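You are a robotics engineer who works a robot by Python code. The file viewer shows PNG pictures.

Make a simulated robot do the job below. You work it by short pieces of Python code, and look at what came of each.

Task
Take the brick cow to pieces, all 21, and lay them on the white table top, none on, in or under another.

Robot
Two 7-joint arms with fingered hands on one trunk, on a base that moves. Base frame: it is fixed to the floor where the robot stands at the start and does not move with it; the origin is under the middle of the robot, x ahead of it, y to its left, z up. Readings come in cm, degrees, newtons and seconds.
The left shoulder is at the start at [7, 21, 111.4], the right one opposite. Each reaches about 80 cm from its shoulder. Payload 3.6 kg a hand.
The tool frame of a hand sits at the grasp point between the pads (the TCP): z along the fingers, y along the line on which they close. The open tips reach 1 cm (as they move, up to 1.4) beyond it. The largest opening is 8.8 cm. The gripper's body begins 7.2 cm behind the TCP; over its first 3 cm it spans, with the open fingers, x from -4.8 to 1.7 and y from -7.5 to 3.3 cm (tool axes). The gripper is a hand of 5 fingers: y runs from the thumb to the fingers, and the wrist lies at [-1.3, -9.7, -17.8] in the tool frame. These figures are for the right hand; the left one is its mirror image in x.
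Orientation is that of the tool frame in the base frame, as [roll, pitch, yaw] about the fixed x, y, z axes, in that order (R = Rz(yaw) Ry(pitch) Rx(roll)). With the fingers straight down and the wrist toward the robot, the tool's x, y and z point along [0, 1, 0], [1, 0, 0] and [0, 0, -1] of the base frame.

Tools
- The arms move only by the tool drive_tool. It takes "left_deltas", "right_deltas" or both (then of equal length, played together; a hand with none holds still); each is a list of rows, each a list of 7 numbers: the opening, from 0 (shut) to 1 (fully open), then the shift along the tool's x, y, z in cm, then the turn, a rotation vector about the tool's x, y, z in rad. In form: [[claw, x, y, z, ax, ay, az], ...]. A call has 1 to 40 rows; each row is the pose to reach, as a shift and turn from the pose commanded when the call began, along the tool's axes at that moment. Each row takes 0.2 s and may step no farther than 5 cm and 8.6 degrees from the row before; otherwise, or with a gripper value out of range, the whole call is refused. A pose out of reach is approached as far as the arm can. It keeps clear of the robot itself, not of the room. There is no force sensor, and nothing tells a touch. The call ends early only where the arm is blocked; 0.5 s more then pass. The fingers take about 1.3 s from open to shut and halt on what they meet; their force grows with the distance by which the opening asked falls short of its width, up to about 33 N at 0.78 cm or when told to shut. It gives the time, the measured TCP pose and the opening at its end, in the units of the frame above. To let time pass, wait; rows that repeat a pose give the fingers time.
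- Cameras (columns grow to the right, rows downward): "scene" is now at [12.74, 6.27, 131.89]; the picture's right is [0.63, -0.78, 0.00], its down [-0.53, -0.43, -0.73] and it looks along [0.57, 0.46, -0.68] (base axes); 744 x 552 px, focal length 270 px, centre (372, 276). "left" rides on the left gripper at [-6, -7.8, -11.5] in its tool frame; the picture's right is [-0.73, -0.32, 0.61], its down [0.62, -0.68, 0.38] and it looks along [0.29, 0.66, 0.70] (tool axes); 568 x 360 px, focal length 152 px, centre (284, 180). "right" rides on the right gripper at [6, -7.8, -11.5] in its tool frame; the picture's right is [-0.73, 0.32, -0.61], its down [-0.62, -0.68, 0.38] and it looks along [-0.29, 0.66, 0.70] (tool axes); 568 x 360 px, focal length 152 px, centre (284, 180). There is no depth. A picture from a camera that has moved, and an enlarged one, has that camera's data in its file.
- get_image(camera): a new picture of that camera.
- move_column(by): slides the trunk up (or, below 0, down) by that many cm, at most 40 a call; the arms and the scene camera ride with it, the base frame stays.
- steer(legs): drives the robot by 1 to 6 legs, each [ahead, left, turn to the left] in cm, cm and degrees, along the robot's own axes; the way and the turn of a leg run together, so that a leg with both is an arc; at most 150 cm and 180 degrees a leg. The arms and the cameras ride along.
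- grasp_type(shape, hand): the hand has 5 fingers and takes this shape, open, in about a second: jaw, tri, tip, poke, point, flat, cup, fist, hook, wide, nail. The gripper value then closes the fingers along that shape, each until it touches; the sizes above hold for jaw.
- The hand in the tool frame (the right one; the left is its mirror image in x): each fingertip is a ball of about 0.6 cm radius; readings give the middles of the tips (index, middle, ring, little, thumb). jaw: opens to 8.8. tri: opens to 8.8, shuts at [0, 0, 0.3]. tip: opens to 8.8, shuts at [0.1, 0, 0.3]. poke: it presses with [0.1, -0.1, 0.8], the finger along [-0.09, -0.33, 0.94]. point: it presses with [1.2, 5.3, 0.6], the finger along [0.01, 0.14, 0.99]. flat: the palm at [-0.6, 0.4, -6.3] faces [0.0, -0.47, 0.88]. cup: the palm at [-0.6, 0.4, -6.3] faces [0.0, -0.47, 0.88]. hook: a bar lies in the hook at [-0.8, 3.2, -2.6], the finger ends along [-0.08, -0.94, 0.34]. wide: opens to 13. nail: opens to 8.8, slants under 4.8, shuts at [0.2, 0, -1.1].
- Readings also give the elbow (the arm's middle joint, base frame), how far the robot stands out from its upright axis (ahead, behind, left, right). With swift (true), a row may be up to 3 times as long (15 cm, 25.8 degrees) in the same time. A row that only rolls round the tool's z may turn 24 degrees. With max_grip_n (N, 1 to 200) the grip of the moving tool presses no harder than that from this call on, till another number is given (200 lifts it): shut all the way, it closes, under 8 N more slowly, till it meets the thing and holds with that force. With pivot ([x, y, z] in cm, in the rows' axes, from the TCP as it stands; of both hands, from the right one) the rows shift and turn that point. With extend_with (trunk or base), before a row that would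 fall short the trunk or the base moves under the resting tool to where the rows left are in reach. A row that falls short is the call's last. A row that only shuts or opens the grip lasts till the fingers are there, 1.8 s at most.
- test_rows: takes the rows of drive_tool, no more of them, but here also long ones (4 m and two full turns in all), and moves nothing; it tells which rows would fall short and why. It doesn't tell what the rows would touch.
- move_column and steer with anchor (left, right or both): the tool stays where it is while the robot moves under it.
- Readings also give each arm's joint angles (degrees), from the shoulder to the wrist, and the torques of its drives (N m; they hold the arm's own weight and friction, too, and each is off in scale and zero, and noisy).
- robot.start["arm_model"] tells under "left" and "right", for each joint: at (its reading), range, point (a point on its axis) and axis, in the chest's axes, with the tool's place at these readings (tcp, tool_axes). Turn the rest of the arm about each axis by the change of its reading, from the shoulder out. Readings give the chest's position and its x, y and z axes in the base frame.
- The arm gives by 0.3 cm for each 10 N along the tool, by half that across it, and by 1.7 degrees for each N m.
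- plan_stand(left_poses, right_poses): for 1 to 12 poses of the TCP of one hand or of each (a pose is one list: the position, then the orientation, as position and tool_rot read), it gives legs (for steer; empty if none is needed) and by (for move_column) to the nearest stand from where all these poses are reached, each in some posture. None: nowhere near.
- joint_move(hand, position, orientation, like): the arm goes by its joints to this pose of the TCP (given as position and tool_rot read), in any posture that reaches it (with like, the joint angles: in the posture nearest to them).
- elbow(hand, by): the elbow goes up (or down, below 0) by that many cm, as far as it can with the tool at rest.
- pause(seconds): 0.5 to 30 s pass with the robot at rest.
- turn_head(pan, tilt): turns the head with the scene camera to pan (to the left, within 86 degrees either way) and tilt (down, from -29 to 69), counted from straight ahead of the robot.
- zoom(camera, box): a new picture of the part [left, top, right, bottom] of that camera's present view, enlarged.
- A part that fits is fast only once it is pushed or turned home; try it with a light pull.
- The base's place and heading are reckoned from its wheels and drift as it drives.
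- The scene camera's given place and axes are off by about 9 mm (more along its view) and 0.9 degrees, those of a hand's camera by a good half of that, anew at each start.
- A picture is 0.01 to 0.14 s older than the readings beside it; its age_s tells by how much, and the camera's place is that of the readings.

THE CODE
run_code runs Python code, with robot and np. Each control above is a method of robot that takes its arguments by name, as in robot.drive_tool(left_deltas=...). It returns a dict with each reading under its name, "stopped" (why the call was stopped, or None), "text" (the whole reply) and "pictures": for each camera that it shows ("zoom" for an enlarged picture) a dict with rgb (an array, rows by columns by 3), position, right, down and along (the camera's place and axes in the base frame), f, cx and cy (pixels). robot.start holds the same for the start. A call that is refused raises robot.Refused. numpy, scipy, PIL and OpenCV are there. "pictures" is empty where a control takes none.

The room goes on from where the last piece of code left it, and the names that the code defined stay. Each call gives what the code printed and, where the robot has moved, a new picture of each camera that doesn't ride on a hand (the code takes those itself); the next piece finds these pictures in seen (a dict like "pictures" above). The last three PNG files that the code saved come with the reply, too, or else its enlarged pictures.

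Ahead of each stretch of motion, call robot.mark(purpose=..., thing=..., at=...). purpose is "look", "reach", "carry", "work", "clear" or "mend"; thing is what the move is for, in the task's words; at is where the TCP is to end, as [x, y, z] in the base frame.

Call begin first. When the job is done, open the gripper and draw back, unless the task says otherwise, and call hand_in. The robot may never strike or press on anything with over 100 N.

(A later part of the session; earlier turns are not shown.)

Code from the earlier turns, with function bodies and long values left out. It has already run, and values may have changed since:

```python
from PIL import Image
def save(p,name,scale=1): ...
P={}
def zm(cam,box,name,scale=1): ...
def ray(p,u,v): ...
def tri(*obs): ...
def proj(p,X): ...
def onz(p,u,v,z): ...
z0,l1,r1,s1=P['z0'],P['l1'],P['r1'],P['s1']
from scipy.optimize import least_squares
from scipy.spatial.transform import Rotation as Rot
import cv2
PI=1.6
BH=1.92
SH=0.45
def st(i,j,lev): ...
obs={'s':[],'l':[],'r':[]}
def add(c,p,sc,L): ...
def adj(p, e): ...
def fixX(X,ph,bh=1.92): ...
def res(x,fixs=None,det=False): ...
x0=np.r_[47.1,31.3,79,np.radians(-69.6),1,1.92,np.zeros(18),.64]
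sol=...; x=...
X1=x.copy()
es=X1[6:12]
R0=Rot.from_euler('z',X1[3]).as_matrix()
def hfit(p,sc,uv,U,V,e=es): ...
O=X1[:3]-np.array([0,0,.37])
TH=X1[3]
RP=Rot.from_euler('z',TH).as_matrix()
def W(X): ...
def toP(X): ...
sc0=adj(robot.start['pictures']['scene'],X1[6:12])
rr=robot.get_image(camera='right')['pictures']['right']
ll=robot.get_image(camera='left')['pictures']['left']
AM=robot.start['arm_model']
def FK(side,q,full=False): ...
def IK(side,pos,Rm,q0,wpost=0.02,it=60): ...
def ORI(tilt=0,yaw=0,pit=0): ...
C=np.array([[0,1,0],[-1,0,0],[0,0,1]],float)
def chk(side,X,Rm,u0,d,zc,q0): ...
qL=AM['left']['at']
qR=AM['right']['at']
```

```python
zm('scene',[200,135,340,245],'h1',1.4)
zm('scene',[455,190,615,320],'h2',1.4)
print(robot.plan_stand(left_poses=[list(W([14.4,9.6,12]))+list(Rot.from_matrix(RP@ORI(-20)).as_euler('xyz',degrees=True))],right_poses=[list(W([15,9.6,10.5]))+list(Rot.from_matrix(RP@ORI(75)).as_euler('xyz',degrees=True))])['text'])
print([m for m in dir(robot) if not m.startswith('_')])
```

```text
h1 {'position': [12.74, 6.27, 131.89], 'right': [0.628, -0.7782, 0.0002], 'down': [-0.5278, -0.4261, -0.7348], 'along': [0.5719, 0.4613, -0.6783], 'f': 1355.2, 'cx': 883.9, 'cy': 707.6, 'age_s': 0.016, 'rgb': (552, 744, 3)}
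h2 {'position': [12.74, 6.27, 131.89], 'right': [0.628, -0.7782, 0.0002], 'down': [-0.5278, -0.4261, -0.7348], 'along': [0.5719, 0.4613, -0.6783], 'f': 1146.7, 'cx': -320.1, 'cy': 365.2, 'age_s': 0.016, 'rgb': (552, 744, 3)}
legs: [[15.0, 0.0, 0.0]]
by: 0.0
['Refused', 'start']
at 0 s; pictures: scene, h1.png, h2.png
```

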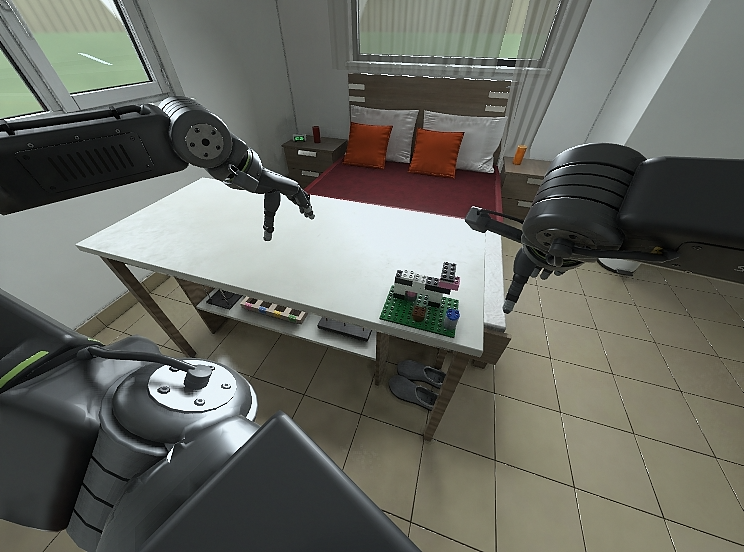

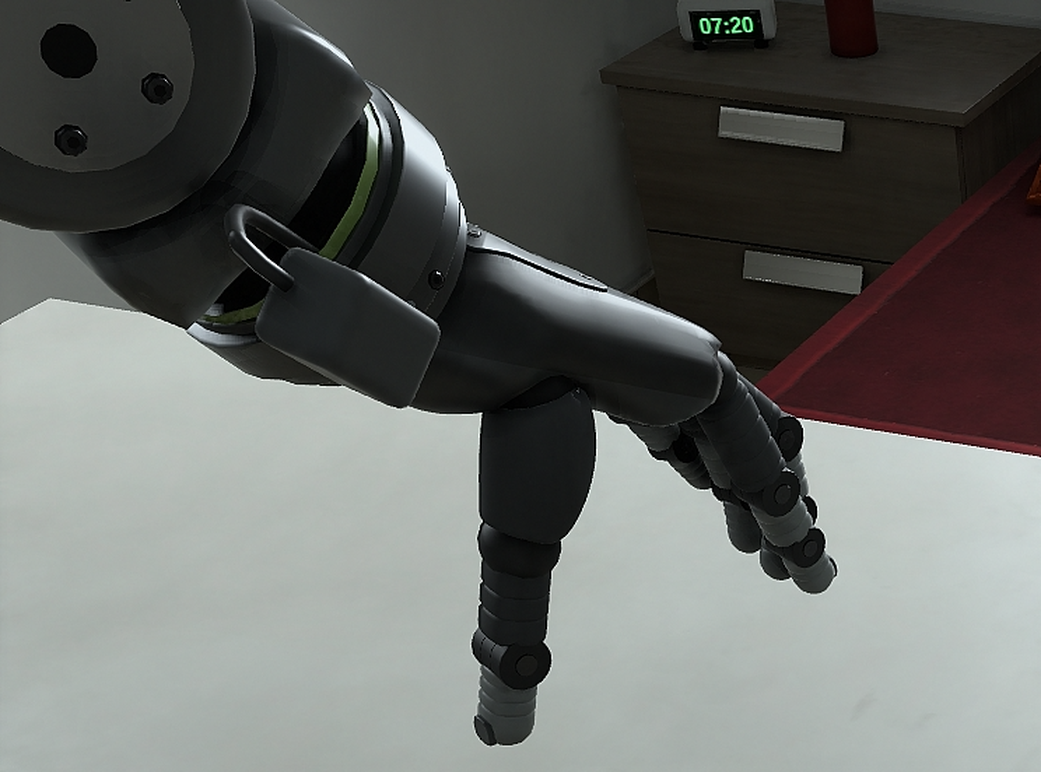

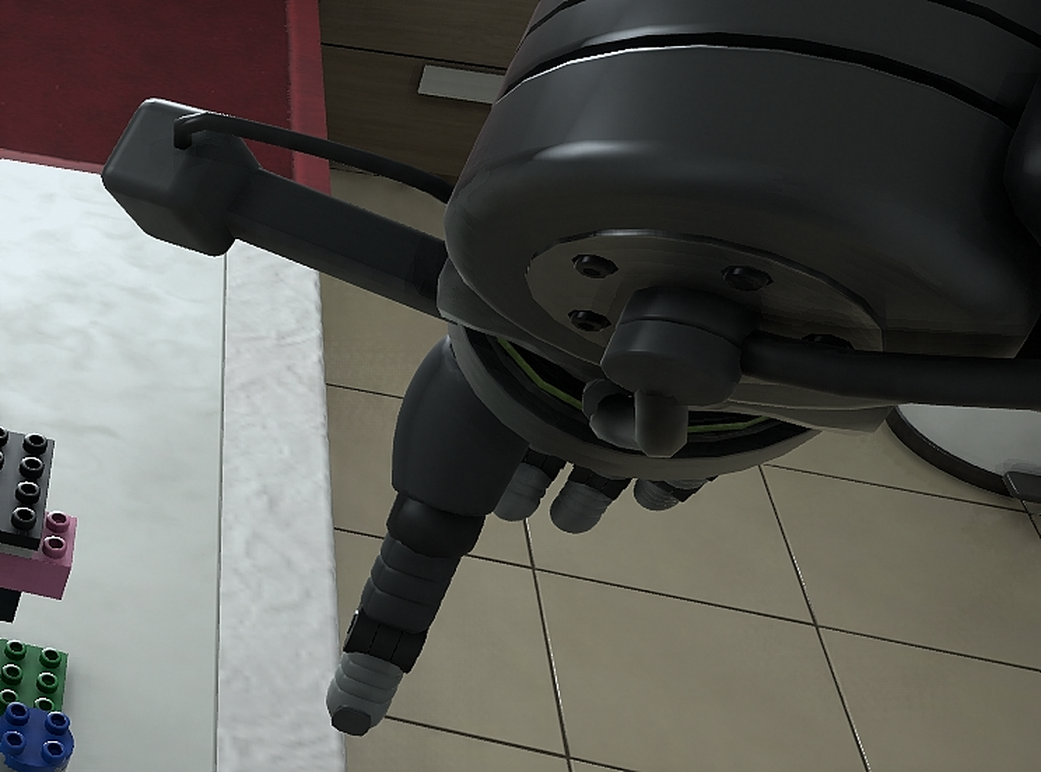

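```python
qL0=[40,40,-70,105,30,-55,80];qR0=[40,45,-65,100,-125,15,-110]
tests=[('left',(14.4,9.6,17),(-15,)),('left',(14.4,9.6,12),(-15,)),('left',(3,9.6,2),(-25,)),('left',(17.6,3.2,5),(-25,)),('left',(-8,28,0),(-15,)),('left',(-30,28,0),(-15,)),('left',(-8,5,5),(-15,)),('right',(15,9.6,10.5),(80,)),('right',(13,9.6,1.2),(55,)),('right',(4,9.6,3),(55,)),('right',(4,9.6,7),(55,)),('right',(8,3.2,1),(55,))]
for u0,d,zc in [(9,42,111.4),(9,46,111.4),(12,46,111.4),(9,42,118),(9,45,118),(12,42,118),(9,42,124)]:
    out=[]
    for side,X,o in tests:
        q,e,mg,el=chk(side,X,ORI(*o),u0,d,zc,qL0 if side=='left' else qR0);out.append(round(mg) if e<.05 else -1)
    print(u0,d,zc,out)
```

```text
9 42 111.4 [17, 16, 26, 11, 37, -1, 19, 39, 31, 17, 17, 16]
9 46 111.4 [19, 18, 29, 15, 20, -1, 25, 48, 38, 22, 23, 20]
12 46 111.4 [19, 18, 31, 16, 15, -1, 27, 48, 33, 18, 19, 16]
9 42 118 [16, 15, 31, 12, 38, -1, 25, 49, 35, 19, 17, 19]
9 45 118 [17, 17, 33, 16, -1, -1, 29, 46, 42, 24, 21, 22]
12 42 118 [16, 15, 34, 13, 36, -1, 26, 48, 30, 15, 13, 15]
9 42 124 [15, 15, 38, 19, -1, -1, 33, 46, 43, 24, 20, 24]
at 0 s; pictures: none, as the robot has not moved
```

```python
tgt=W([9,-44,0])[:2]-np.array([.38,.15]); th=TH+np.pi/2-np.radians(.1)
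V=np.array([[np.sin(th)/th,-(1-np.cos(th))/th],[(1-np.cos(th))/th,np.sin(th)/th]])
a,l=np.linalg.solve(V,tgt);print(a,l,np.degrees(th))
robot.mark(purpose='reach',thing='brick cow',at=[float(v) for v in W([14.4,9.6,12])])
r=robot.steer(legs=[[float(a),float(l),float(np.degrees(th))]])
r=robot.turn_head(pan=3,tilt=48)
print(r['text']);last=r
```

```text
10.626519882640666 5.82009427518733 20.57508115632966
clock: 3.3
left_position: [26.82, 62.99, 106.21]
left_tool_rot: [-179.8, 0.1, 111.2]
left_grip_width: 8.77
left_shape: jaw
left_fingertips: [[-0.61, 4.9, 0.25], [0.91, 4.96, 0.25], [2.34, 4.97, -0.02], [3.56, 4.78, -1.59], [0.01, -4.99, 0.07]]
left_joint angles: [49.2, 122.4, -40.2, 121.4, 108.3, -53.9, 10.4]
left_joint torques: [1.02, 6.35, 5.44, -1.98, -0.05, 0.49, -0.01]
left_elbow: [-10.76, 51.24, 122.38]
right_position: [50.84, 30.31, 105.64]
right_tool_rot: [-179.9, 0.0, 110.9]
right_grip_width: 8.78
right_shape: jaw
right_fingertips: [[0.55, 4.85, 0.18], [-0.9, 4.99, 0.29], [-2.29, 5.04, 0.0], [-3.63, 4.83, -1.6], [0.01, -5.0, 0.09]]
right_joint angles: [121.7, 11.1, -99.8, 103.8, -97.7, 80.8, -86.2]
right_joint torques: [11.54, 0.59, 3.88, -1.66, -0.39, 0.04, 0.0]
right_elbow: [48.95, -2.9, 127.27]
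trunk travel left (down, up): [-65.0, 29.0]
robot x, y, heading: [9.34, 7.84, 21.1]
stands out: [53.4, 26.7, 55.0, 29.4]
chest position: [9.35, 7.98, 111.41]
chest axes: [[0.9334, 0.359, -0.0018], [-0.359, 0.9334, -0.0016], [0.001, 0.0022, 1.0]]
head pan, tilt: [3.1, 47.9]
at 3 s; pictures: scene
```

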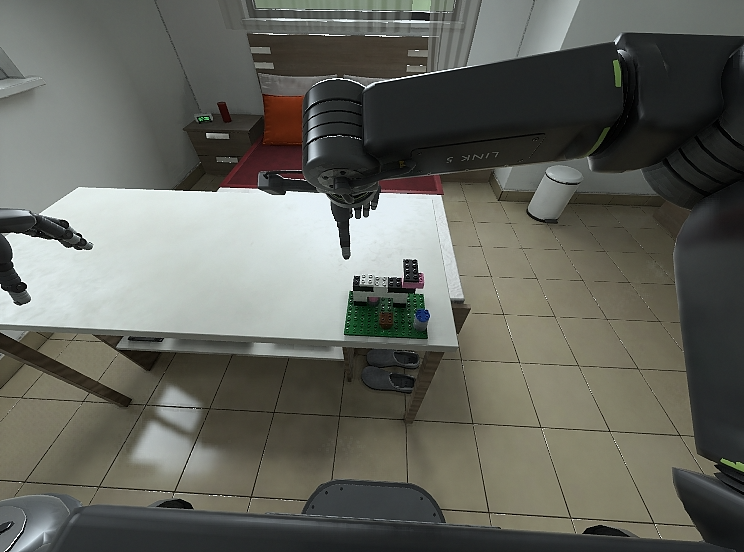

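```python
def boxfor(cam,pts,pad=4):
    p=robot.get_image(camera=cam)['pictures'][cam];uv=proj(p,W(pts));h,w=p['rgb'].shape[:2]
    return [max(0,int(uv[:,0].min()-pad)),max(0,int(uv[:,1].min()-pad)),min(w,int(uv[:,0].max()+pad+1)),min(h,int(uv[:,1].max()+pad+1))]
ALL=[[0,0,-.6],[19.2,0,-.6],[0,12.8,0],[19.2,12.8,0],[12.8,6.4,12.6],[16,12.8,12.6],[1.6,11.2,8.5],[1.6,8,8.5]]
for c,n,s in [('scene','s5',1.6),('left','l2',2),('right','r2',2)]:
    b=boxfor(c,ALL);print(b);zm(c,b,n,s)
```

```text
[339, 250, 435, 343]
s5 {'position': [22.27, 13.5, 131.03], 'right': [0.4095, -0.9123, 0.0015], 'down': [-0.6775, -0.3053, -0.6692], 'along': [0.6109, 0.273, -0.7431], 'f': 1602.9, 'cx': 283.0, 'cy': 154.3, 'age_s': 0.04, 'rgb': (552, 744, 3)}
[431, 0, 568, 108]
l2 {'position': [21.68, 54.75, 117.81], 'right': [-0.0402, -0.794, -0.6067], 'down': [-0.8611, 0.3355, -0.3821], 'along': [0.5069, 0.5069, -0.6972], 'f': 508.4, 'cx': -378.7, 'cy': 600.0, 'age_s': 0.032, 'rgb': (360, 568, 3)}
[186, 192, 306, 289]
r2 {'position': [41.38, 33.18, 117.33], 'right': [0.5623, -0.5603, 0.6083], 'down': [-0.4118, -0.8275, -0.3816], 'along': [0.7171, -0.036, -0.696], 'f': 566.1, 'cx': 425.0, 'cy': -44.5, 'age_s': 0.029, 'rgb': (360, 568, 3)}
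at 3 s; pictures: s5.png, l2.png, r2.png
```

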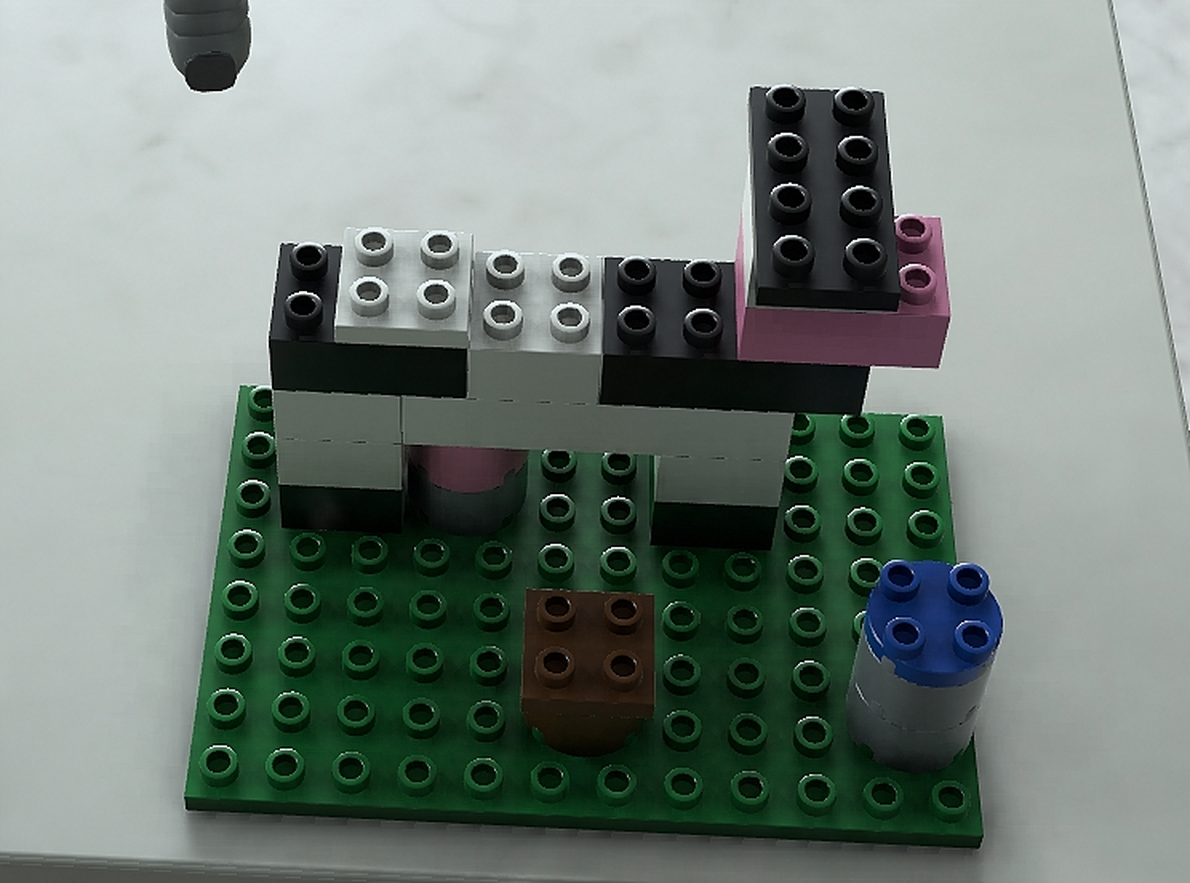

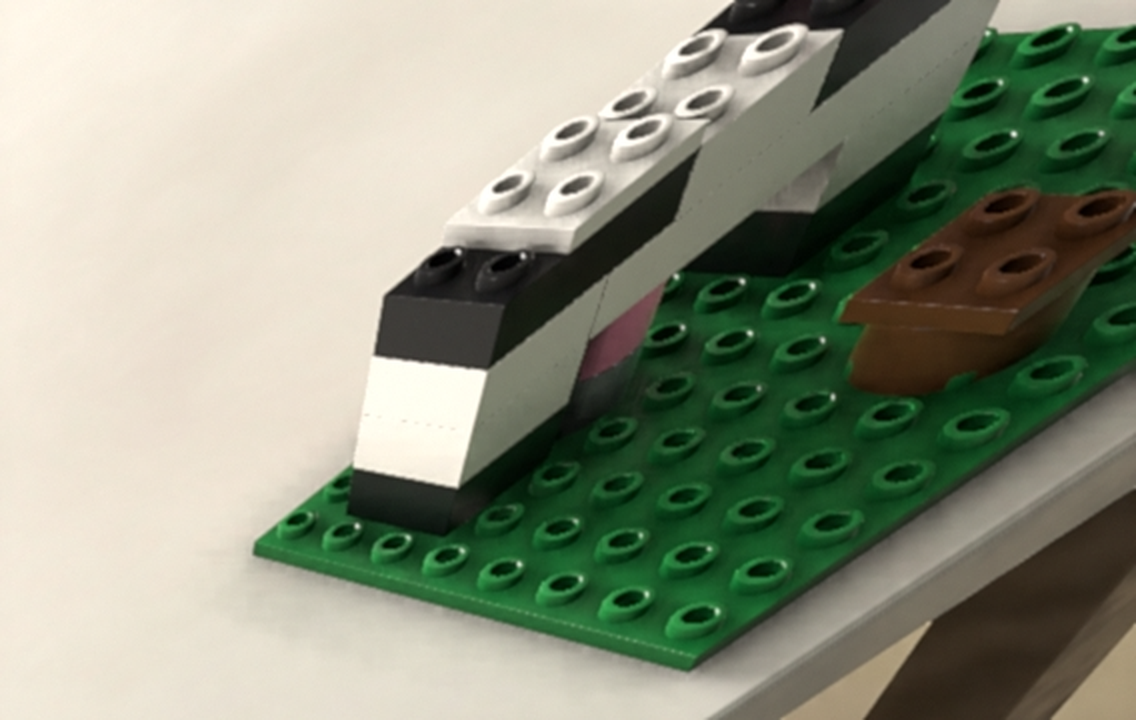

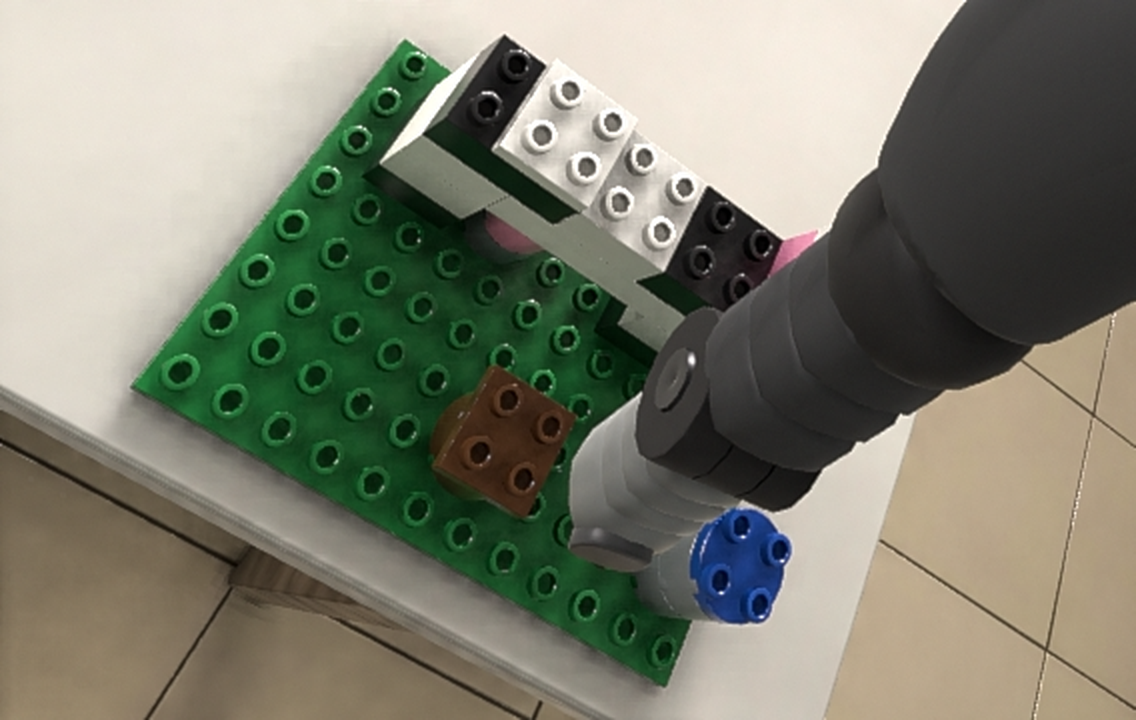

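```python
from scipy.ndimage import map_coordinates, gaussian_filter
TH_=.64;SH=.36
def pc(i0,i1,j0,j1,lev,thin=False,rnd=False): return dict(lo=np.array([i0*PI,j0*PI,lev*BH]),hi=np.array([i1*PI,j1*PI,lev*BH+(TH_ if thin else BH)]),rnd=rnd)
PC=dict(A=pc(8,10,4,8,6,True),B=pc(8,10,5,7,5),C=pc(8,11,5,7,4),D=pc(2,4,5,7,4,True),E=pc(4,6,5,7,3),F=pc(6,10,5,7,3),G=pc(1,4,5,7,3),
 H=pc(3,9,5,7,2),I=pc(1,3,5,7,2),J=pc(1,3,5,7,1),K=pc(3,5,5,7,1,rnd=True),L=pc(7,9,5,7,1),M=pc(1,3,5,7,0),N=pc(3,5,5,7,0,rnd=True),O=pc(7,9,5,7,0),
 P=pc(5,7,1,3,1,True),Q=pc(5,7,1,3,0,rnd=True),R=pc(10,12,1,3,2,True,True),S=pc(10,12,1,3,1,rnd=True),T=pc(10,12,1,3,0,rnd=True),
 U=dict(lo=np.array([0,0,-.64]),hi=np.array([19.2,12.8,0]),rnd=False))
ON=set(PC)
def studs(names):
    S=[]
    for n in names:
        b=PC[n]
        for u in np.arange(b['lo'][0]+.8,b['hi'][0],1.6):
            for v in np.arange(b['lo'][1]+.8,b['hi'][1],1.6):
                x=np.array([u,v,b['hi'][2]+.1])
                if not any((x>PC[m]['lo']).all() and (x<PC[m]['hi']).all() for m in names): S.append([u,v,b['hi'][2]])
    return np.array(S)
def occl(X,c,names,S,caps=()):
    D=c-X;L=np.linalg.norm(D,axis=1);D=D/L[:,None];hit=np.zeros(len(X),bool);Di=1/np.where(np.abs(D)<1e-9,1e-9,D)
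    def cyl(cx,cy,r,z0,z1):
        ox=X[:,0]-cx;oy=X[:,1]-cy;a=D[:,0]**2+D[:,1]**2+1e-12;b=ox*D[:,0]+oy*D[:,1];q=b*b-a*(ox*ox+oy*oy-r*r);s=np.sqrt(np.maximum(q,0))
        ta=(z0-X[:,2])*Di[:,2];tb=(z1-X[:,2])*Di[:,2]
        t0=np.maximum((-b-s)/a,np.minimum(ta,tb));t1=np.minimum((-b+s)/a,np.maximum(ta,tb));return (q>0)&(t1>np.maximum(t0,.05))
    for n in names:
        b=PC[n]
        if b['rnd']: m=(b['lo']+b['hi'])/2;hit|=cyl(m[0],m[1],1.56,b['lo'][2],b['hi'][2]-.02)
        else:
            ta=(b['lo']+[.03,.03,0]-X)*Di;tb=(b['hi']-[.03,.03,.01]-X)*Di
            hit|=np.maximum(ta,tb).min(1)>np.maximum(np.minimum(ta,tb).max(1),.05)
    for s in S: hit|=cyl(s[0],s[1],.5,s[2],s[2]+SH-.02)
    for p,r in caps:
        t=np.clip(((p-X)*D).sum(1),0,L-1.5);hit|=np.linalg.norm(X+D*t[:,None]-p,axis=1)<r
    return hit
def edgepts(c,names,caps=()):
    X=[];T=[];S=studs(names)
    for n in names:
        b=PC[n];lo=b['lo']+[.015,.015,0];hi=b['hi']-[.015,.015,0]
        if b['rnd']:
            m=(lo+hi)/2;d=c[:2]-m[:2];a0=np.arctan2(d[1],d[0]);da=np.arccos(1.585/np.linalg.norm(d))
            for a in (a0+da,a0-da):
                for w in np.arange(lo[2]+.45,hi[2]-.1,.25): X.append([m[0]+1.585*np.cos(a),m[1]+1.585*np.sin(a),w]);T.append([0,0,1])
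            for a in np.radians([k+j for k in (0,90,180,270) for j in (-18,-9,0,9,18)]):
                for w in (lo[2],hi[2]): X.append([m[0]+1.585*np.cos(a),m[1]+1.585*np.sin(a),w]);T.append([-np.sin(a),np.cos(a),0])
            continue
        for ax in range(3):
            o=[k for k in range(3) if k!=ax]
            for a in (lo,hi):
                for bb in (lo,hi):
                    for t in np.arange(lo[ax]+.2,hi[ax]-.15,.25):
                        x=np.zeros(3);x[ax]=t;x[o[0]]=a[o[0]];x[o[1]]=bb[o[1]];X.append(x);T.append(np.eye(3)[ax])
    X=np.array(X,float);T=np.array(T,float);k=~occl(X,c,names,S,caps);return X[k],T[k]
def camP(p,o=None,R=None):
    # camera pose in the plate frame
    o=O if o is None else o;R=RP if R is None else R
    q=dict(p);q['position']=(np.array(p['position'])-o)@R
    for k in ('right','down','along'): q[k]=np.array(p[k])@R
    return q
def edgefit(q,names=None,rads=(10,6,4,3,2.5),caps=(),mode=None,thr=2.5):
    names=sorted(ON) if names is None else names
    im=np.sqrt(np.asarray(q['rgb'],float))*16;im=np.stack([gaussian_filter(im[...,k],.7) for k in range(3)],-1);h,w=im.shape[:2]
    for it,rad in enumerate(rads):
        if it in (0,2): X0,T0=edgepts(q['position'],names,caps)
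        uv=proj(q,X0);t=proj(q,X0+.01*T0)-uv;t/=np.linalg.norm(t,axis=1)[:,None]+1e-9;nr=np.c_[-t[:,1],t[:,0]]
        k=(uv[:,0]>rad+2)&(uv[:,0]<w-rad-3)&(uv[:,1]>rad+2)&(uv[:,1]<h-rad-3)&((X0-q['position'])@q['along']>2);X=X0[k];uv=uv[k];nr=nr[k];t=t[k]
        s=np.arange(-rad-.5,rad+.51,.25);prof=0
        for dt in (-1.5,0,1.5):
            pp=uv[:,None]+nr[:,None]*s[None,:,None]+t[:,None]*dt
            prof=prof+np.stack([map_coordinates(im[...,c],[pp[...,1],pp[...,0]],order=1,mode='nearest') for c in range(3)],-1)/3
        g=np.linalg.norm(prof[:,4:]-prof[:,:-4],axis=2)/1.73;ss=s[2:-2]
        pk=np.zeros_like(g,bool);pk[:,1:-1]=(g[:,1:-1]>=g[:,:-2])&(g[:,1:-1]>g[:,2:])
        j=(np.sqrt(g)*pk*np.exp(-.5*(ss/(rad*.9))**2)).argmax(1);ar=np.arange(len(j));ok=pk[ar,j]&(g[ar,j]>thr)
        tg=uv+nr*ss[j][:,None];X=X[ok];tg=tg[ok];nr=nr[ok];wt=np.minimum(1,g[ar,j][ok]/10)**.5
        cen=X.mean(0)
        def mv(e):
            if mode=='planar': e=np.array([0,0,e[0],e[1],e[2],0])
            R=Rot.from_rotvec(e[:3]/10).as_matrix();r=dict(q);r['position']=cen+R@(q['position']-cen)+e[3:6]
            for k in ('right','down','along'): r[k]=R@q[k]
            return r
        f=lambda e:np.r_[((proj(mv(e),X)-tg)*nr).sum(1)*wt,e*.3]
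        so=least_squares(f,np.zeros(3 if mode=='planar' else 6),loss='cauchy',f_scale=max(.4,rad/5));q=mv(so.x)
    r=((proj(q,X)-tg)*nr).sum(1);k=np.abs(r)<1.2
    return q,dict(X=X[k],tg=tg[k],nr=nr[k],n=int(k.sum()),N=len(ok),rms=float(r[k].std()))
def overlay(q,name,names=None,scale=2,extra=()):
    im=cv2.resize(np.asarray(q['rgb']).astype(np.uint8),None,fx=scale,fy=scale,interpolation=cv2.INTER_CUBIC)
    names=sorted(ON) if names is None else names
    if names:
        X,_=edgepts(q['position'],names)
        for a,b in (proj(q,X)+.5)*scale-.5:
            if abs(a)<5e3 and abs(b)<5e3: cv2.circle(im,(int(round(a)),int(round(b))),1,(255,40,0),-1)
    for p,r in extra:
        zz=(p-q['position'])@q['along']
        if zz>1:
            a,b=((proj(q,p)+.5)*scale-.5)[0];cv2.circle(im,(int(a),int(b)),int(r*q['f']/zz*scale),(0,255,255),1)
    Image.fromarray(im).save(name)
EC={'scene':X1[6:12].copy(),'left':X1[12:18].copy(),'right':X1[18:24].copy()}
FIT={}
for n,c in [('z0','scene'),('s1','scene'),('l1','left'),('r1','right'),('s5','scene'),('l2','left'),('r2','right')]:
    q0=camP(adj(P[n],EC[c]));q,inf=edgefit(q0,rads=(14,10,8,6,4,3,2.5,2));FIT[n]=(c,q,inf)
    print(n,q0['position'],q['position'],inf['n'],inf['N'],round(inf['rms'],2))
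    if n in('s5','l2','r2'): overlay(q,n+'o.png',scale=2 if c!='scene' else 1.6)
```

```text
z0 [ 11.38 -42.78  55.42] [ 11.39 -42.78  55.38] 1286 1418 0.39
s1 [ 11.38 -42.78  55.42] [ 11.37 -42.84  55.4 ] 1055 1229 0.48
l1 [-14.31 -14.81  38.87] [-14.69 -14.76  38.66] 1177 1443 0.55
r1 [ 15.86 -14.67  38.75] [ 15.78 -14.8   38.82] 1228 1350 0.45
s5 [  7.7  -31.09  54.64] [  7.59 -31.18  54.7 ] 1275 1423 0.46
l2 [-31.2  -15.88  38.94] [-31.12 -16.04  38.68] 772 926 0.53
r2 [-3.17 -5.1  38.7 ] [-2.84 -5.12 38.81] 924 1430 0.47
at 3 s; pictures: s5o.png, l2o.png, r2o.png
```

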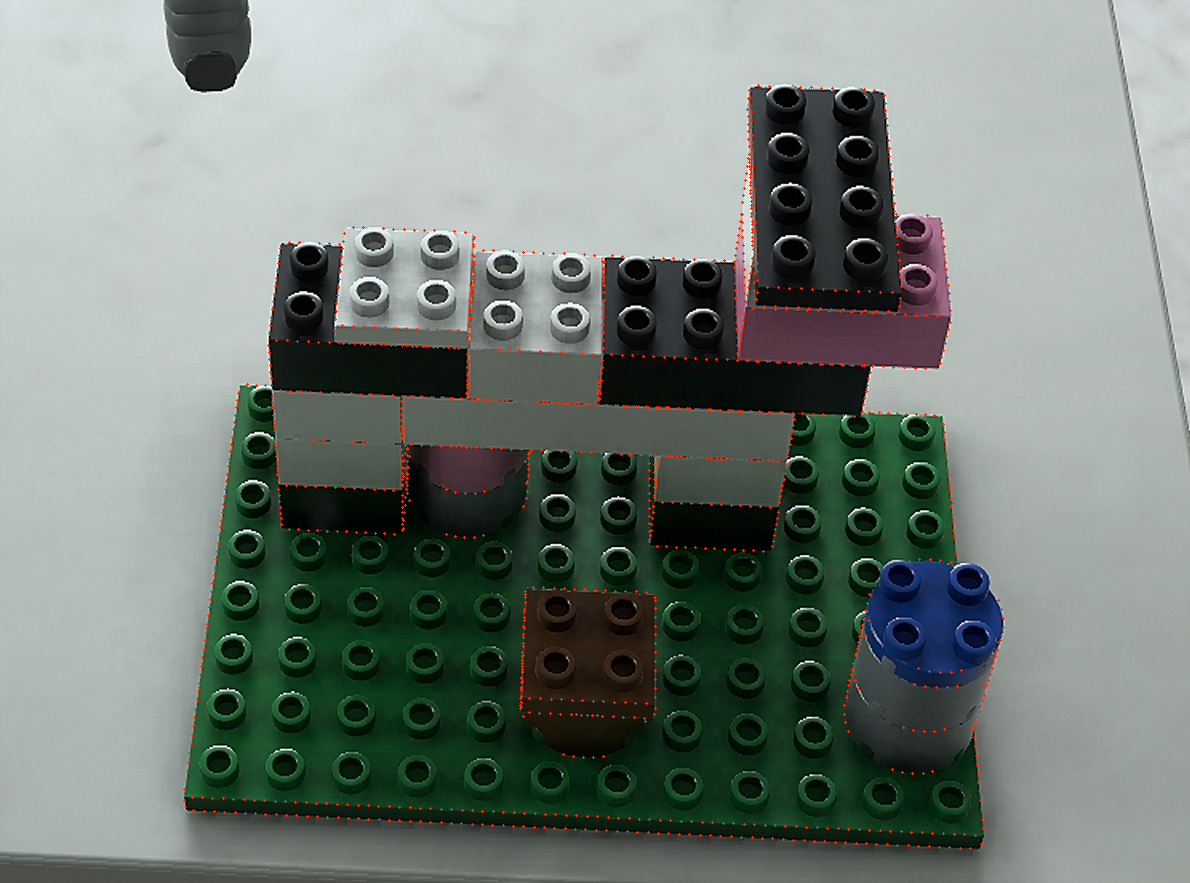

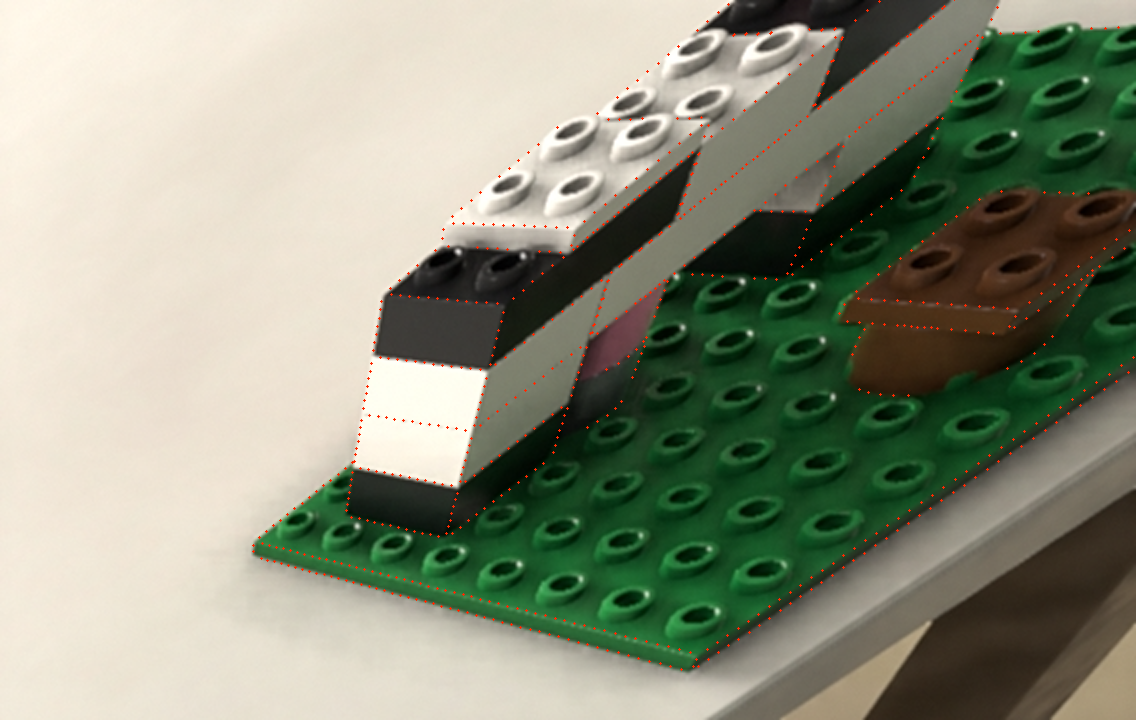

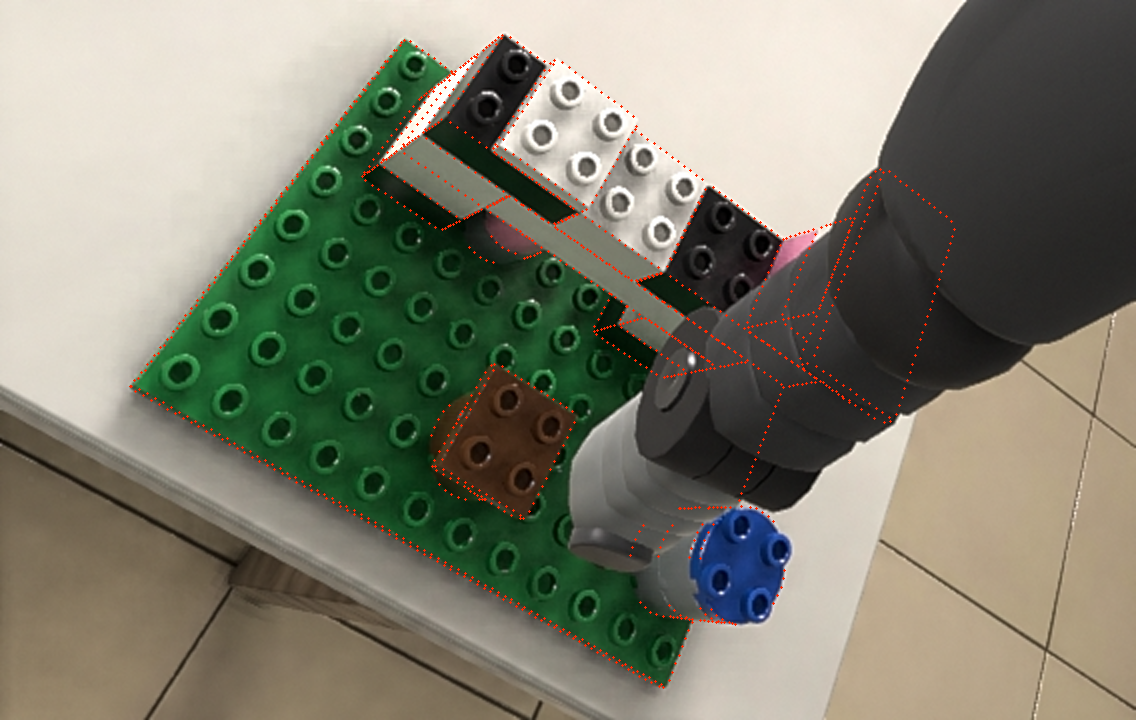

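```python
from scipy.spatial.transform import Slerp
from scipy.interpolate import PchipInterpolator
def pose(r,s): return np.array(r[s+'_position'],float),Rot.from_euler('xyz',r[s+'_tool_rot'],degrees=True).as_matrix()
CMD={};OPEN={'left':1.,'right':1.};LOG=[]
def sync(s,r=None): CMD[s]=pose(last if r is None else r,s)
def tips(s,r=None):
    r=last if r is None else r;p,R=pose(r,s);return toP(p+np.array(r[s+'_fingertips'])@R.T)
def angs(R):
    M=RP.T@R@ORI().T;y,t,p=Rot.from_matrix(M).as_euler('ZYX',degrees=True);return np.array([t,y,p])
def show(r=None):
    r=last if r is None else r
    print('t',r['clock'],'stopped',r['stopped'],'chest z',r['chest position'][2])
    for s in('left','right'):
        p,R=pose(r,s);T=tips(s,r);print(' ',s,toP(p),'tilt,yaw,pit',angs(R).round(1),'w',r[s+'_grip_width'],'idx',T[0],'thb',T[4],'q',np.round(r[s+'_joint angles']))
def path(s,wps,v=3.6,wv=6.5,ease=True):
    # wps: (pos in plate frame, (tilt,yaw,pit) or None, opening or None[, speed]); a smooth curve through them
    p0,R0=CMD[s];ps=[p0];Rs=[R0];os_=[OPEN[s]];ts=[0]
    for w in wps:
        p=W(w[0]);R=Rs[-1] if w[1] is None else RP@ORI(*w[1]);o=os_[-1] if w[2] is None else w[2];vv=w[3] if len(w)>3 else v
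        dt=max(np.linalg.norm(p-ps[-1])/vv,np.degrees(Rot.from_matrix(R@Rs[-1].T).magnitude())/wv,abs(o-os_[-1])*5,.5)
        ps.append(p);Rs.append(R);os_.append(o);ts.append(ts[-1]+dt)
    rv=[Rot.from_matrix(R0.T@R).as_rotvec() for R in Rs];Y=np.c_[os_,(np.array(ps)-p0)@R0,rv]
    if ease:
        f=PchipInterpolator([-1]+ts+[ts[-1]+1],np.vstack([Y[0],Y,Y[-1]]))
    else: f=lambda t:np.array([np.interp(t,ts,Y[:,k]) for k in range(7)]).T
    return f,ts[-1]
def okrows(Y):
    Z=np.vstack([np.zeros(7),Y]);Rr=Rot.from_rotvec(Z[:,4:])
    return np.linalg.norm(np.diff(Z[:,1:4],axis=0),axis=1).max()<4.95 and np.degrees((Rr[:-1].inv()*Rr[1:]).magnitude()).max()<8.5
def mkrows(left=None,right=None,**k):
    F={s:path(s,w,**k) for s,w in(('left',left),('right',right)) if w}
    n=int(np.ceil(max(T for f,T in F.values())-1e-6))
    while True:
        rows={s:f(np.arange(1,n+1)/n*T) for s,(f,T) in F.items()}
        if all(okrows(Y) for Y in rows.values()): break
        n+=1
    for Y in rows.values(): Y[:,0]=np.clip(Y[:,0],0,1)
    return rows
def play(rows,**k):
    global last
    r=robot.drive_tool(**{s+'_deltas':np.asarray(Y).tolist() for s,Y in rows.items()},**k);last=r;LOG.append({a:b for a,b in r.items() if a!='pictures'})
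    for s,Y in rows.items():
        p,R=CMD[s];y=np.asarray(Y)[-1];CMD[s]=(p+R@y[1:4],R@Rot.from_rotvec(y[4:]).as_matrix());OPEN[s]=float(y[0])
    if r['stopped']: print('STOPPED',r['stopped'])
    return r
def test(rows): print(robot.test_rows(**{s+'_deltas':np.asarray(Y).tolist() for s,Y in rows.items()})['text'])
def mark(purpose,thing,at): robot.mark(purpose=purpose,thing=thing,at=[round(float(v),1) for v in W(at)])
mark('reach','cow: black ear plate and the white head brick under it',(14.4,9.6,12))
last=robot.grasp_type(shape='tip',hand='right');last=robot.grasp_type(shape='tip',hand='left')
print(last['left_fingertips'],last['right_fingertips']);show()
sync('left');sync('right')
rows=mkrows(left=[((11,9.6,19),(-15,),.92)],right=[((16,7,23),(40,),None),((23,9.6,12.5),(78,),.6)])
print(len(rows['left']));test(rows)
```

```text
[[0.03, 4.81, 0.18], [0.74, -0.28, -3.69], [2.08, -0.59, -4.38], [3.11, -0.82, -4.57], [0.01, -4.99, 0.07]] [[-0.02, 4.81, 0.17], [-0.72, -0.38, -3.9], [-2.07, -0.56, -4.7], [-3.06, -0.72, -5.1], [0.01, -5.0, 0.09]]
t 5.1 stopped None chest z 111.41
  left [-36.67  -8.52  27.92] tilt,yaw,pit [-0.1  0.5 -0.2] w 8.61 idx [-36.74  -3.71  27.72] thb [-36.63 -13.51  27.87] q [ 49. 122. -40. 121. 108. -54.  10.]
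  right [ 2.39  2.42 27.35] tilt,yaw,pit [ 0.   0.2 -0.1] w 8.6 idx [ 2.39  7.23 27.17] thb [ 2.4  -2.58 27.27] q [ 122.   11. -100.  104.  -98.   81.  -86.]
16
left hand would fall short: row 13, 14, 15, 16 (row 13: joint 1, 2 at its end (1 is at the shoulder); short by 1.6 cm and 0.0 degrees; the last pose is in reach with the trunk moved by -15.0 cm; with extend_with the robot looks for a place from which the rows are in reach)
left fingertips at the last pose, as now bent (base frame): [[64.9, 26.2, 97.3], [59.6, 26.0, 100.9], [58.7, 27.3, 101.2], [58.2, 28.2, 101.2], [55.8, 22.8, 97.3]]
right fingertips at the last pose, as now bent (base frame): [[69.2, 15.3, 91.0], [66.0, 9.6, 91.1], [66.1, 8.5, 89.9], [66.2, 7.9, 89.1], [60.1, 11.8, 91.0]]
at 5 s; pictures: scene
```

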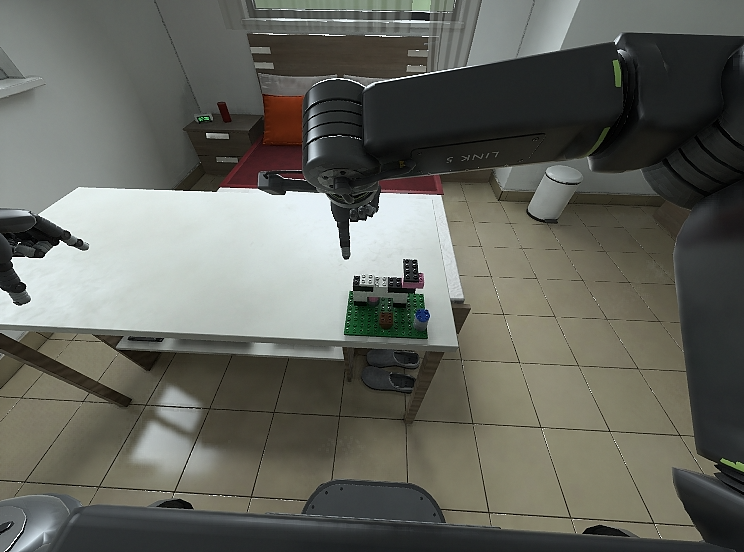

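```python
def chest(r=None):
    r=last if r is None else r;return np.array(r['chest position']),np.array(r['chest axes']).T
def ikP(s,X,o,q0=None):
    c,A=chest();return IK(s,A.T@(W(X)-c),A.T@RP@ORI(*o),last[s+'_joint angles'] if q0 is None else q0)
qg,e,mg,el=ikP('left',(10,9.6,19),(-15,),qL0);print(qg,e,mg,el)
c_,A_=chest()
for t in np.linspace(0,1,9):
    p,R,pts,_=FK('left',np.array(last['left_joint angles'])*(1-t)+qg*t,True);print(round(t,2),toP(c_+A_@p),angs(A_@R).round(0),toP(c_+A_@pts[3]))
mark('reach','white head brick of the cow, to hold it',(23,9.6,12.5))
rows=mkrows(right=[((17,7,23),(40,),None),((23,9.6,12.5),(78,),.6)])
play(rows);show();print(last['right_fingertips'],last['right_elbow'])
```

```text
[ 104.62   25.79 -102.4   104.98   64.15  -62.78   93.62] 2.2453967733233552e-14 18.224901222556646 [34.87 31.6   6.82]
0.0 [-36.51  -8.65  28.22] [0. 0. 0.] [-39.1  -47.57  44.53]
0.12 [-33.81  -5.1   24.56] [-11.   3.  -0.] [-41.73 -43.87  39.57]
0.25 [-29.32  -1.14  21.67] [-19.   5.  -3.] [-42.95 -38.86  35.52]
0.38 [-23.36   2.64  19.77] [-25.   6.  -6.] [-42.72 -32.99  32.77]
0.5 [-16.45   5.75  18.79] [-27.   6.  -8.] [-41.07 -26.8   31.55]
0.62 [-9.16  7.91 18.49] [-27.   5. -10.] [-38.1  -20.89  31.88]
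0.75 [-2.05  9.1  18.56] [-25.   4.  -9.] [-33.99 -15.78  33.6 ]
0.88 [ 4.43  9.55 18.76] [-20.   2.  -6.] [-28.95 -11.92  36.4 ]
1.0 [10.    9.61 19.  ] [-15.  -0.   0.] [-23.21  -9.6   39.83]
t 9.2 stopped None chest z 111.67
  left [-36.63  -8.5   27.93] tilt,yaw,pit [ 0.   0.5 -0.2] w 8.61 idx [-36.7   -3.69  27.73] thb [-36.6  -13.49  27.88] q [ 49. 122. -41. 121. 108. -54.  10.]
  right [23.01  9.56 12.67] tilt,yaw,pit [77.7  1.1  0.9] w 5.5 idx [22.59 12.76 12.55] thb [22.76  6.45 12.54] q [  32.   57.  -47.  100.  -45.   20. -174.]
[[-0.04, 3.2, 0.42], [-0.7, -0.3, -3.91], [-2.08, -0.56, -4.69], [-3.16, -0.74, -5.24], [-0.06, -3.11, 0.28]] [42.64, -28.35, 97.35]
at 9 s; pictures: scene
```

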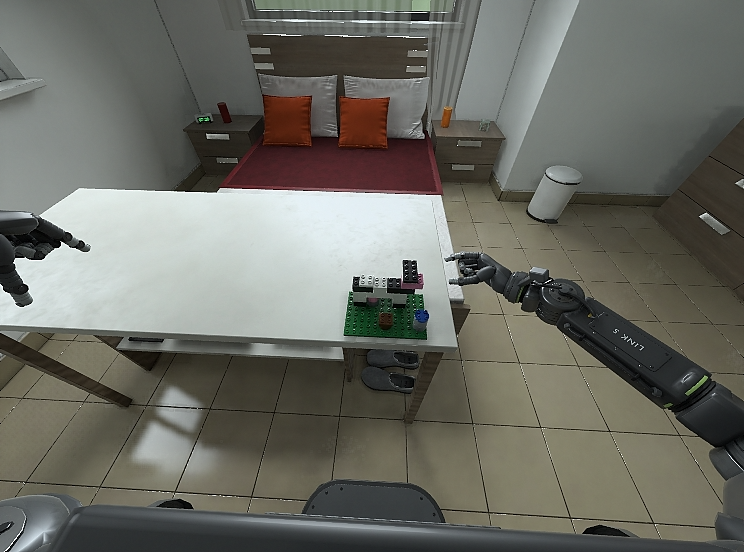

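```python
def eul(o): return [float(v) for v in Rot.from_matrix(RP@ORI(*o)).as_euler('xyz',degrees=True)]
qg,e,mg,el=ikP('left',(11,9.6,18.5),(-15,),[70,30,-90,105,35,-62,95]);print(qg,mg)
mark('reach','black ear plate of the cow',(11,9.6,18.5))
last=robot.joint_move(hand='left',position=[float(v) for v in W((11,9.6,18.5))],orientation=eul((-15,)),like=[float(v) for v in qg]);show()
sync('left');sync('right')
def handcaps(r=None):
    r=last if r is None else r;caps=[]
    for s in('left','right'):
        p,R=pose(r,s);m=1 if s=='right' else -1;F=np.array(r[s+'_fingertips']);loc=[]
        for t in np.linspace(0,1,9):
            loc.append((F[4]*(1-t)+t*np.array([0,-3.6,-7]),.8+t*.8));loc.append((F[0]*(1-t)+t*np.array([.5*m,3,-5]),.8+t*.6))
        for k in(1,2,3): loc+=[(F[k],1),((F[k]+[F[k][0],3,-3.5])/2,1.5)]
        loc+=[(np.array([-1.3*m,0,-7]),3),(np.array([-1.3*m,-3,-9.5]),3),(np.array([-1.3*m,-7,-14]),3.5),(np.array([-1.3*m,-9.7,-17.8]),4.5)]
        caps+=[(toP(p+R@x),r_) for x,r_ in loc]
    return caps
def look(c,n,pts=None,rads=(14,10,8,6,4,3,2.5,2),ov=True,keep=True,**k):
    b=boxfor(c,ALL if pts is None else pts);z=robot.zoom(camera=c,box=b)['pictures']['zoom'];P[n]=z
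    q0=camP(adj(z,EC[c]));q,inf=edgefit(q0,rads=rads,caps=handcaps(),**k)
    if keep: FIT[n]=(c,q,inf)
    print(n,c,q0['position'],q['position'],inf['n'],inf['N'],round(inf['rms'],2))
    if ov: overlay(q,n+'o.png',scale=2 if c!='scene' else 1.6,extra=[(t,.6) for s in('left','right') for t in tips(s)[[0,4]]])
    return q
_=look('left','l3');_=look('right','r3');_=look('scene','s6',pts=ALL+[[26,6,12],[26,13,12],[10,14,20],[10,5,20]])
```

```text
[ 103.45   24.44 -102.4   104.15   62.92  -62.78   94.54] 18.22181131371812
t 12.7 stopped None chest z 111.42
  left [11.    9.66 18.34] tilt,yaw,pit [-15.    0.1  -0.3] w 8.61 idx [11.01 14.46 18.13] thb [11.01  4.66 18.29] q [101.  25. -99. 104.  62. -66.  93.]
  right [23.19  9.67 12.7 ] tilt,yaw,pit [77.8  1.1  0.9] w 5.5 idx [22.77 12.87 12.58] thb [22.94  6.56 12.57] q [  32.   58.  -46.  101.  -47.   20. -172.]
l3 left [13.3   2.25 30.44] [13.81  2.02 30.45] 564 667 0.53
r3 right [32.95  2.27 20.47] [33.68  2.17 19.99] 964 1095 0.44
s6 scene [  8.03 -30.95  54.55] [  7.93 -31.09  54.57] 1274 1417 0.45
at 13 s; pictures: scene, l3o.png, r3o.png, s6o.png
```

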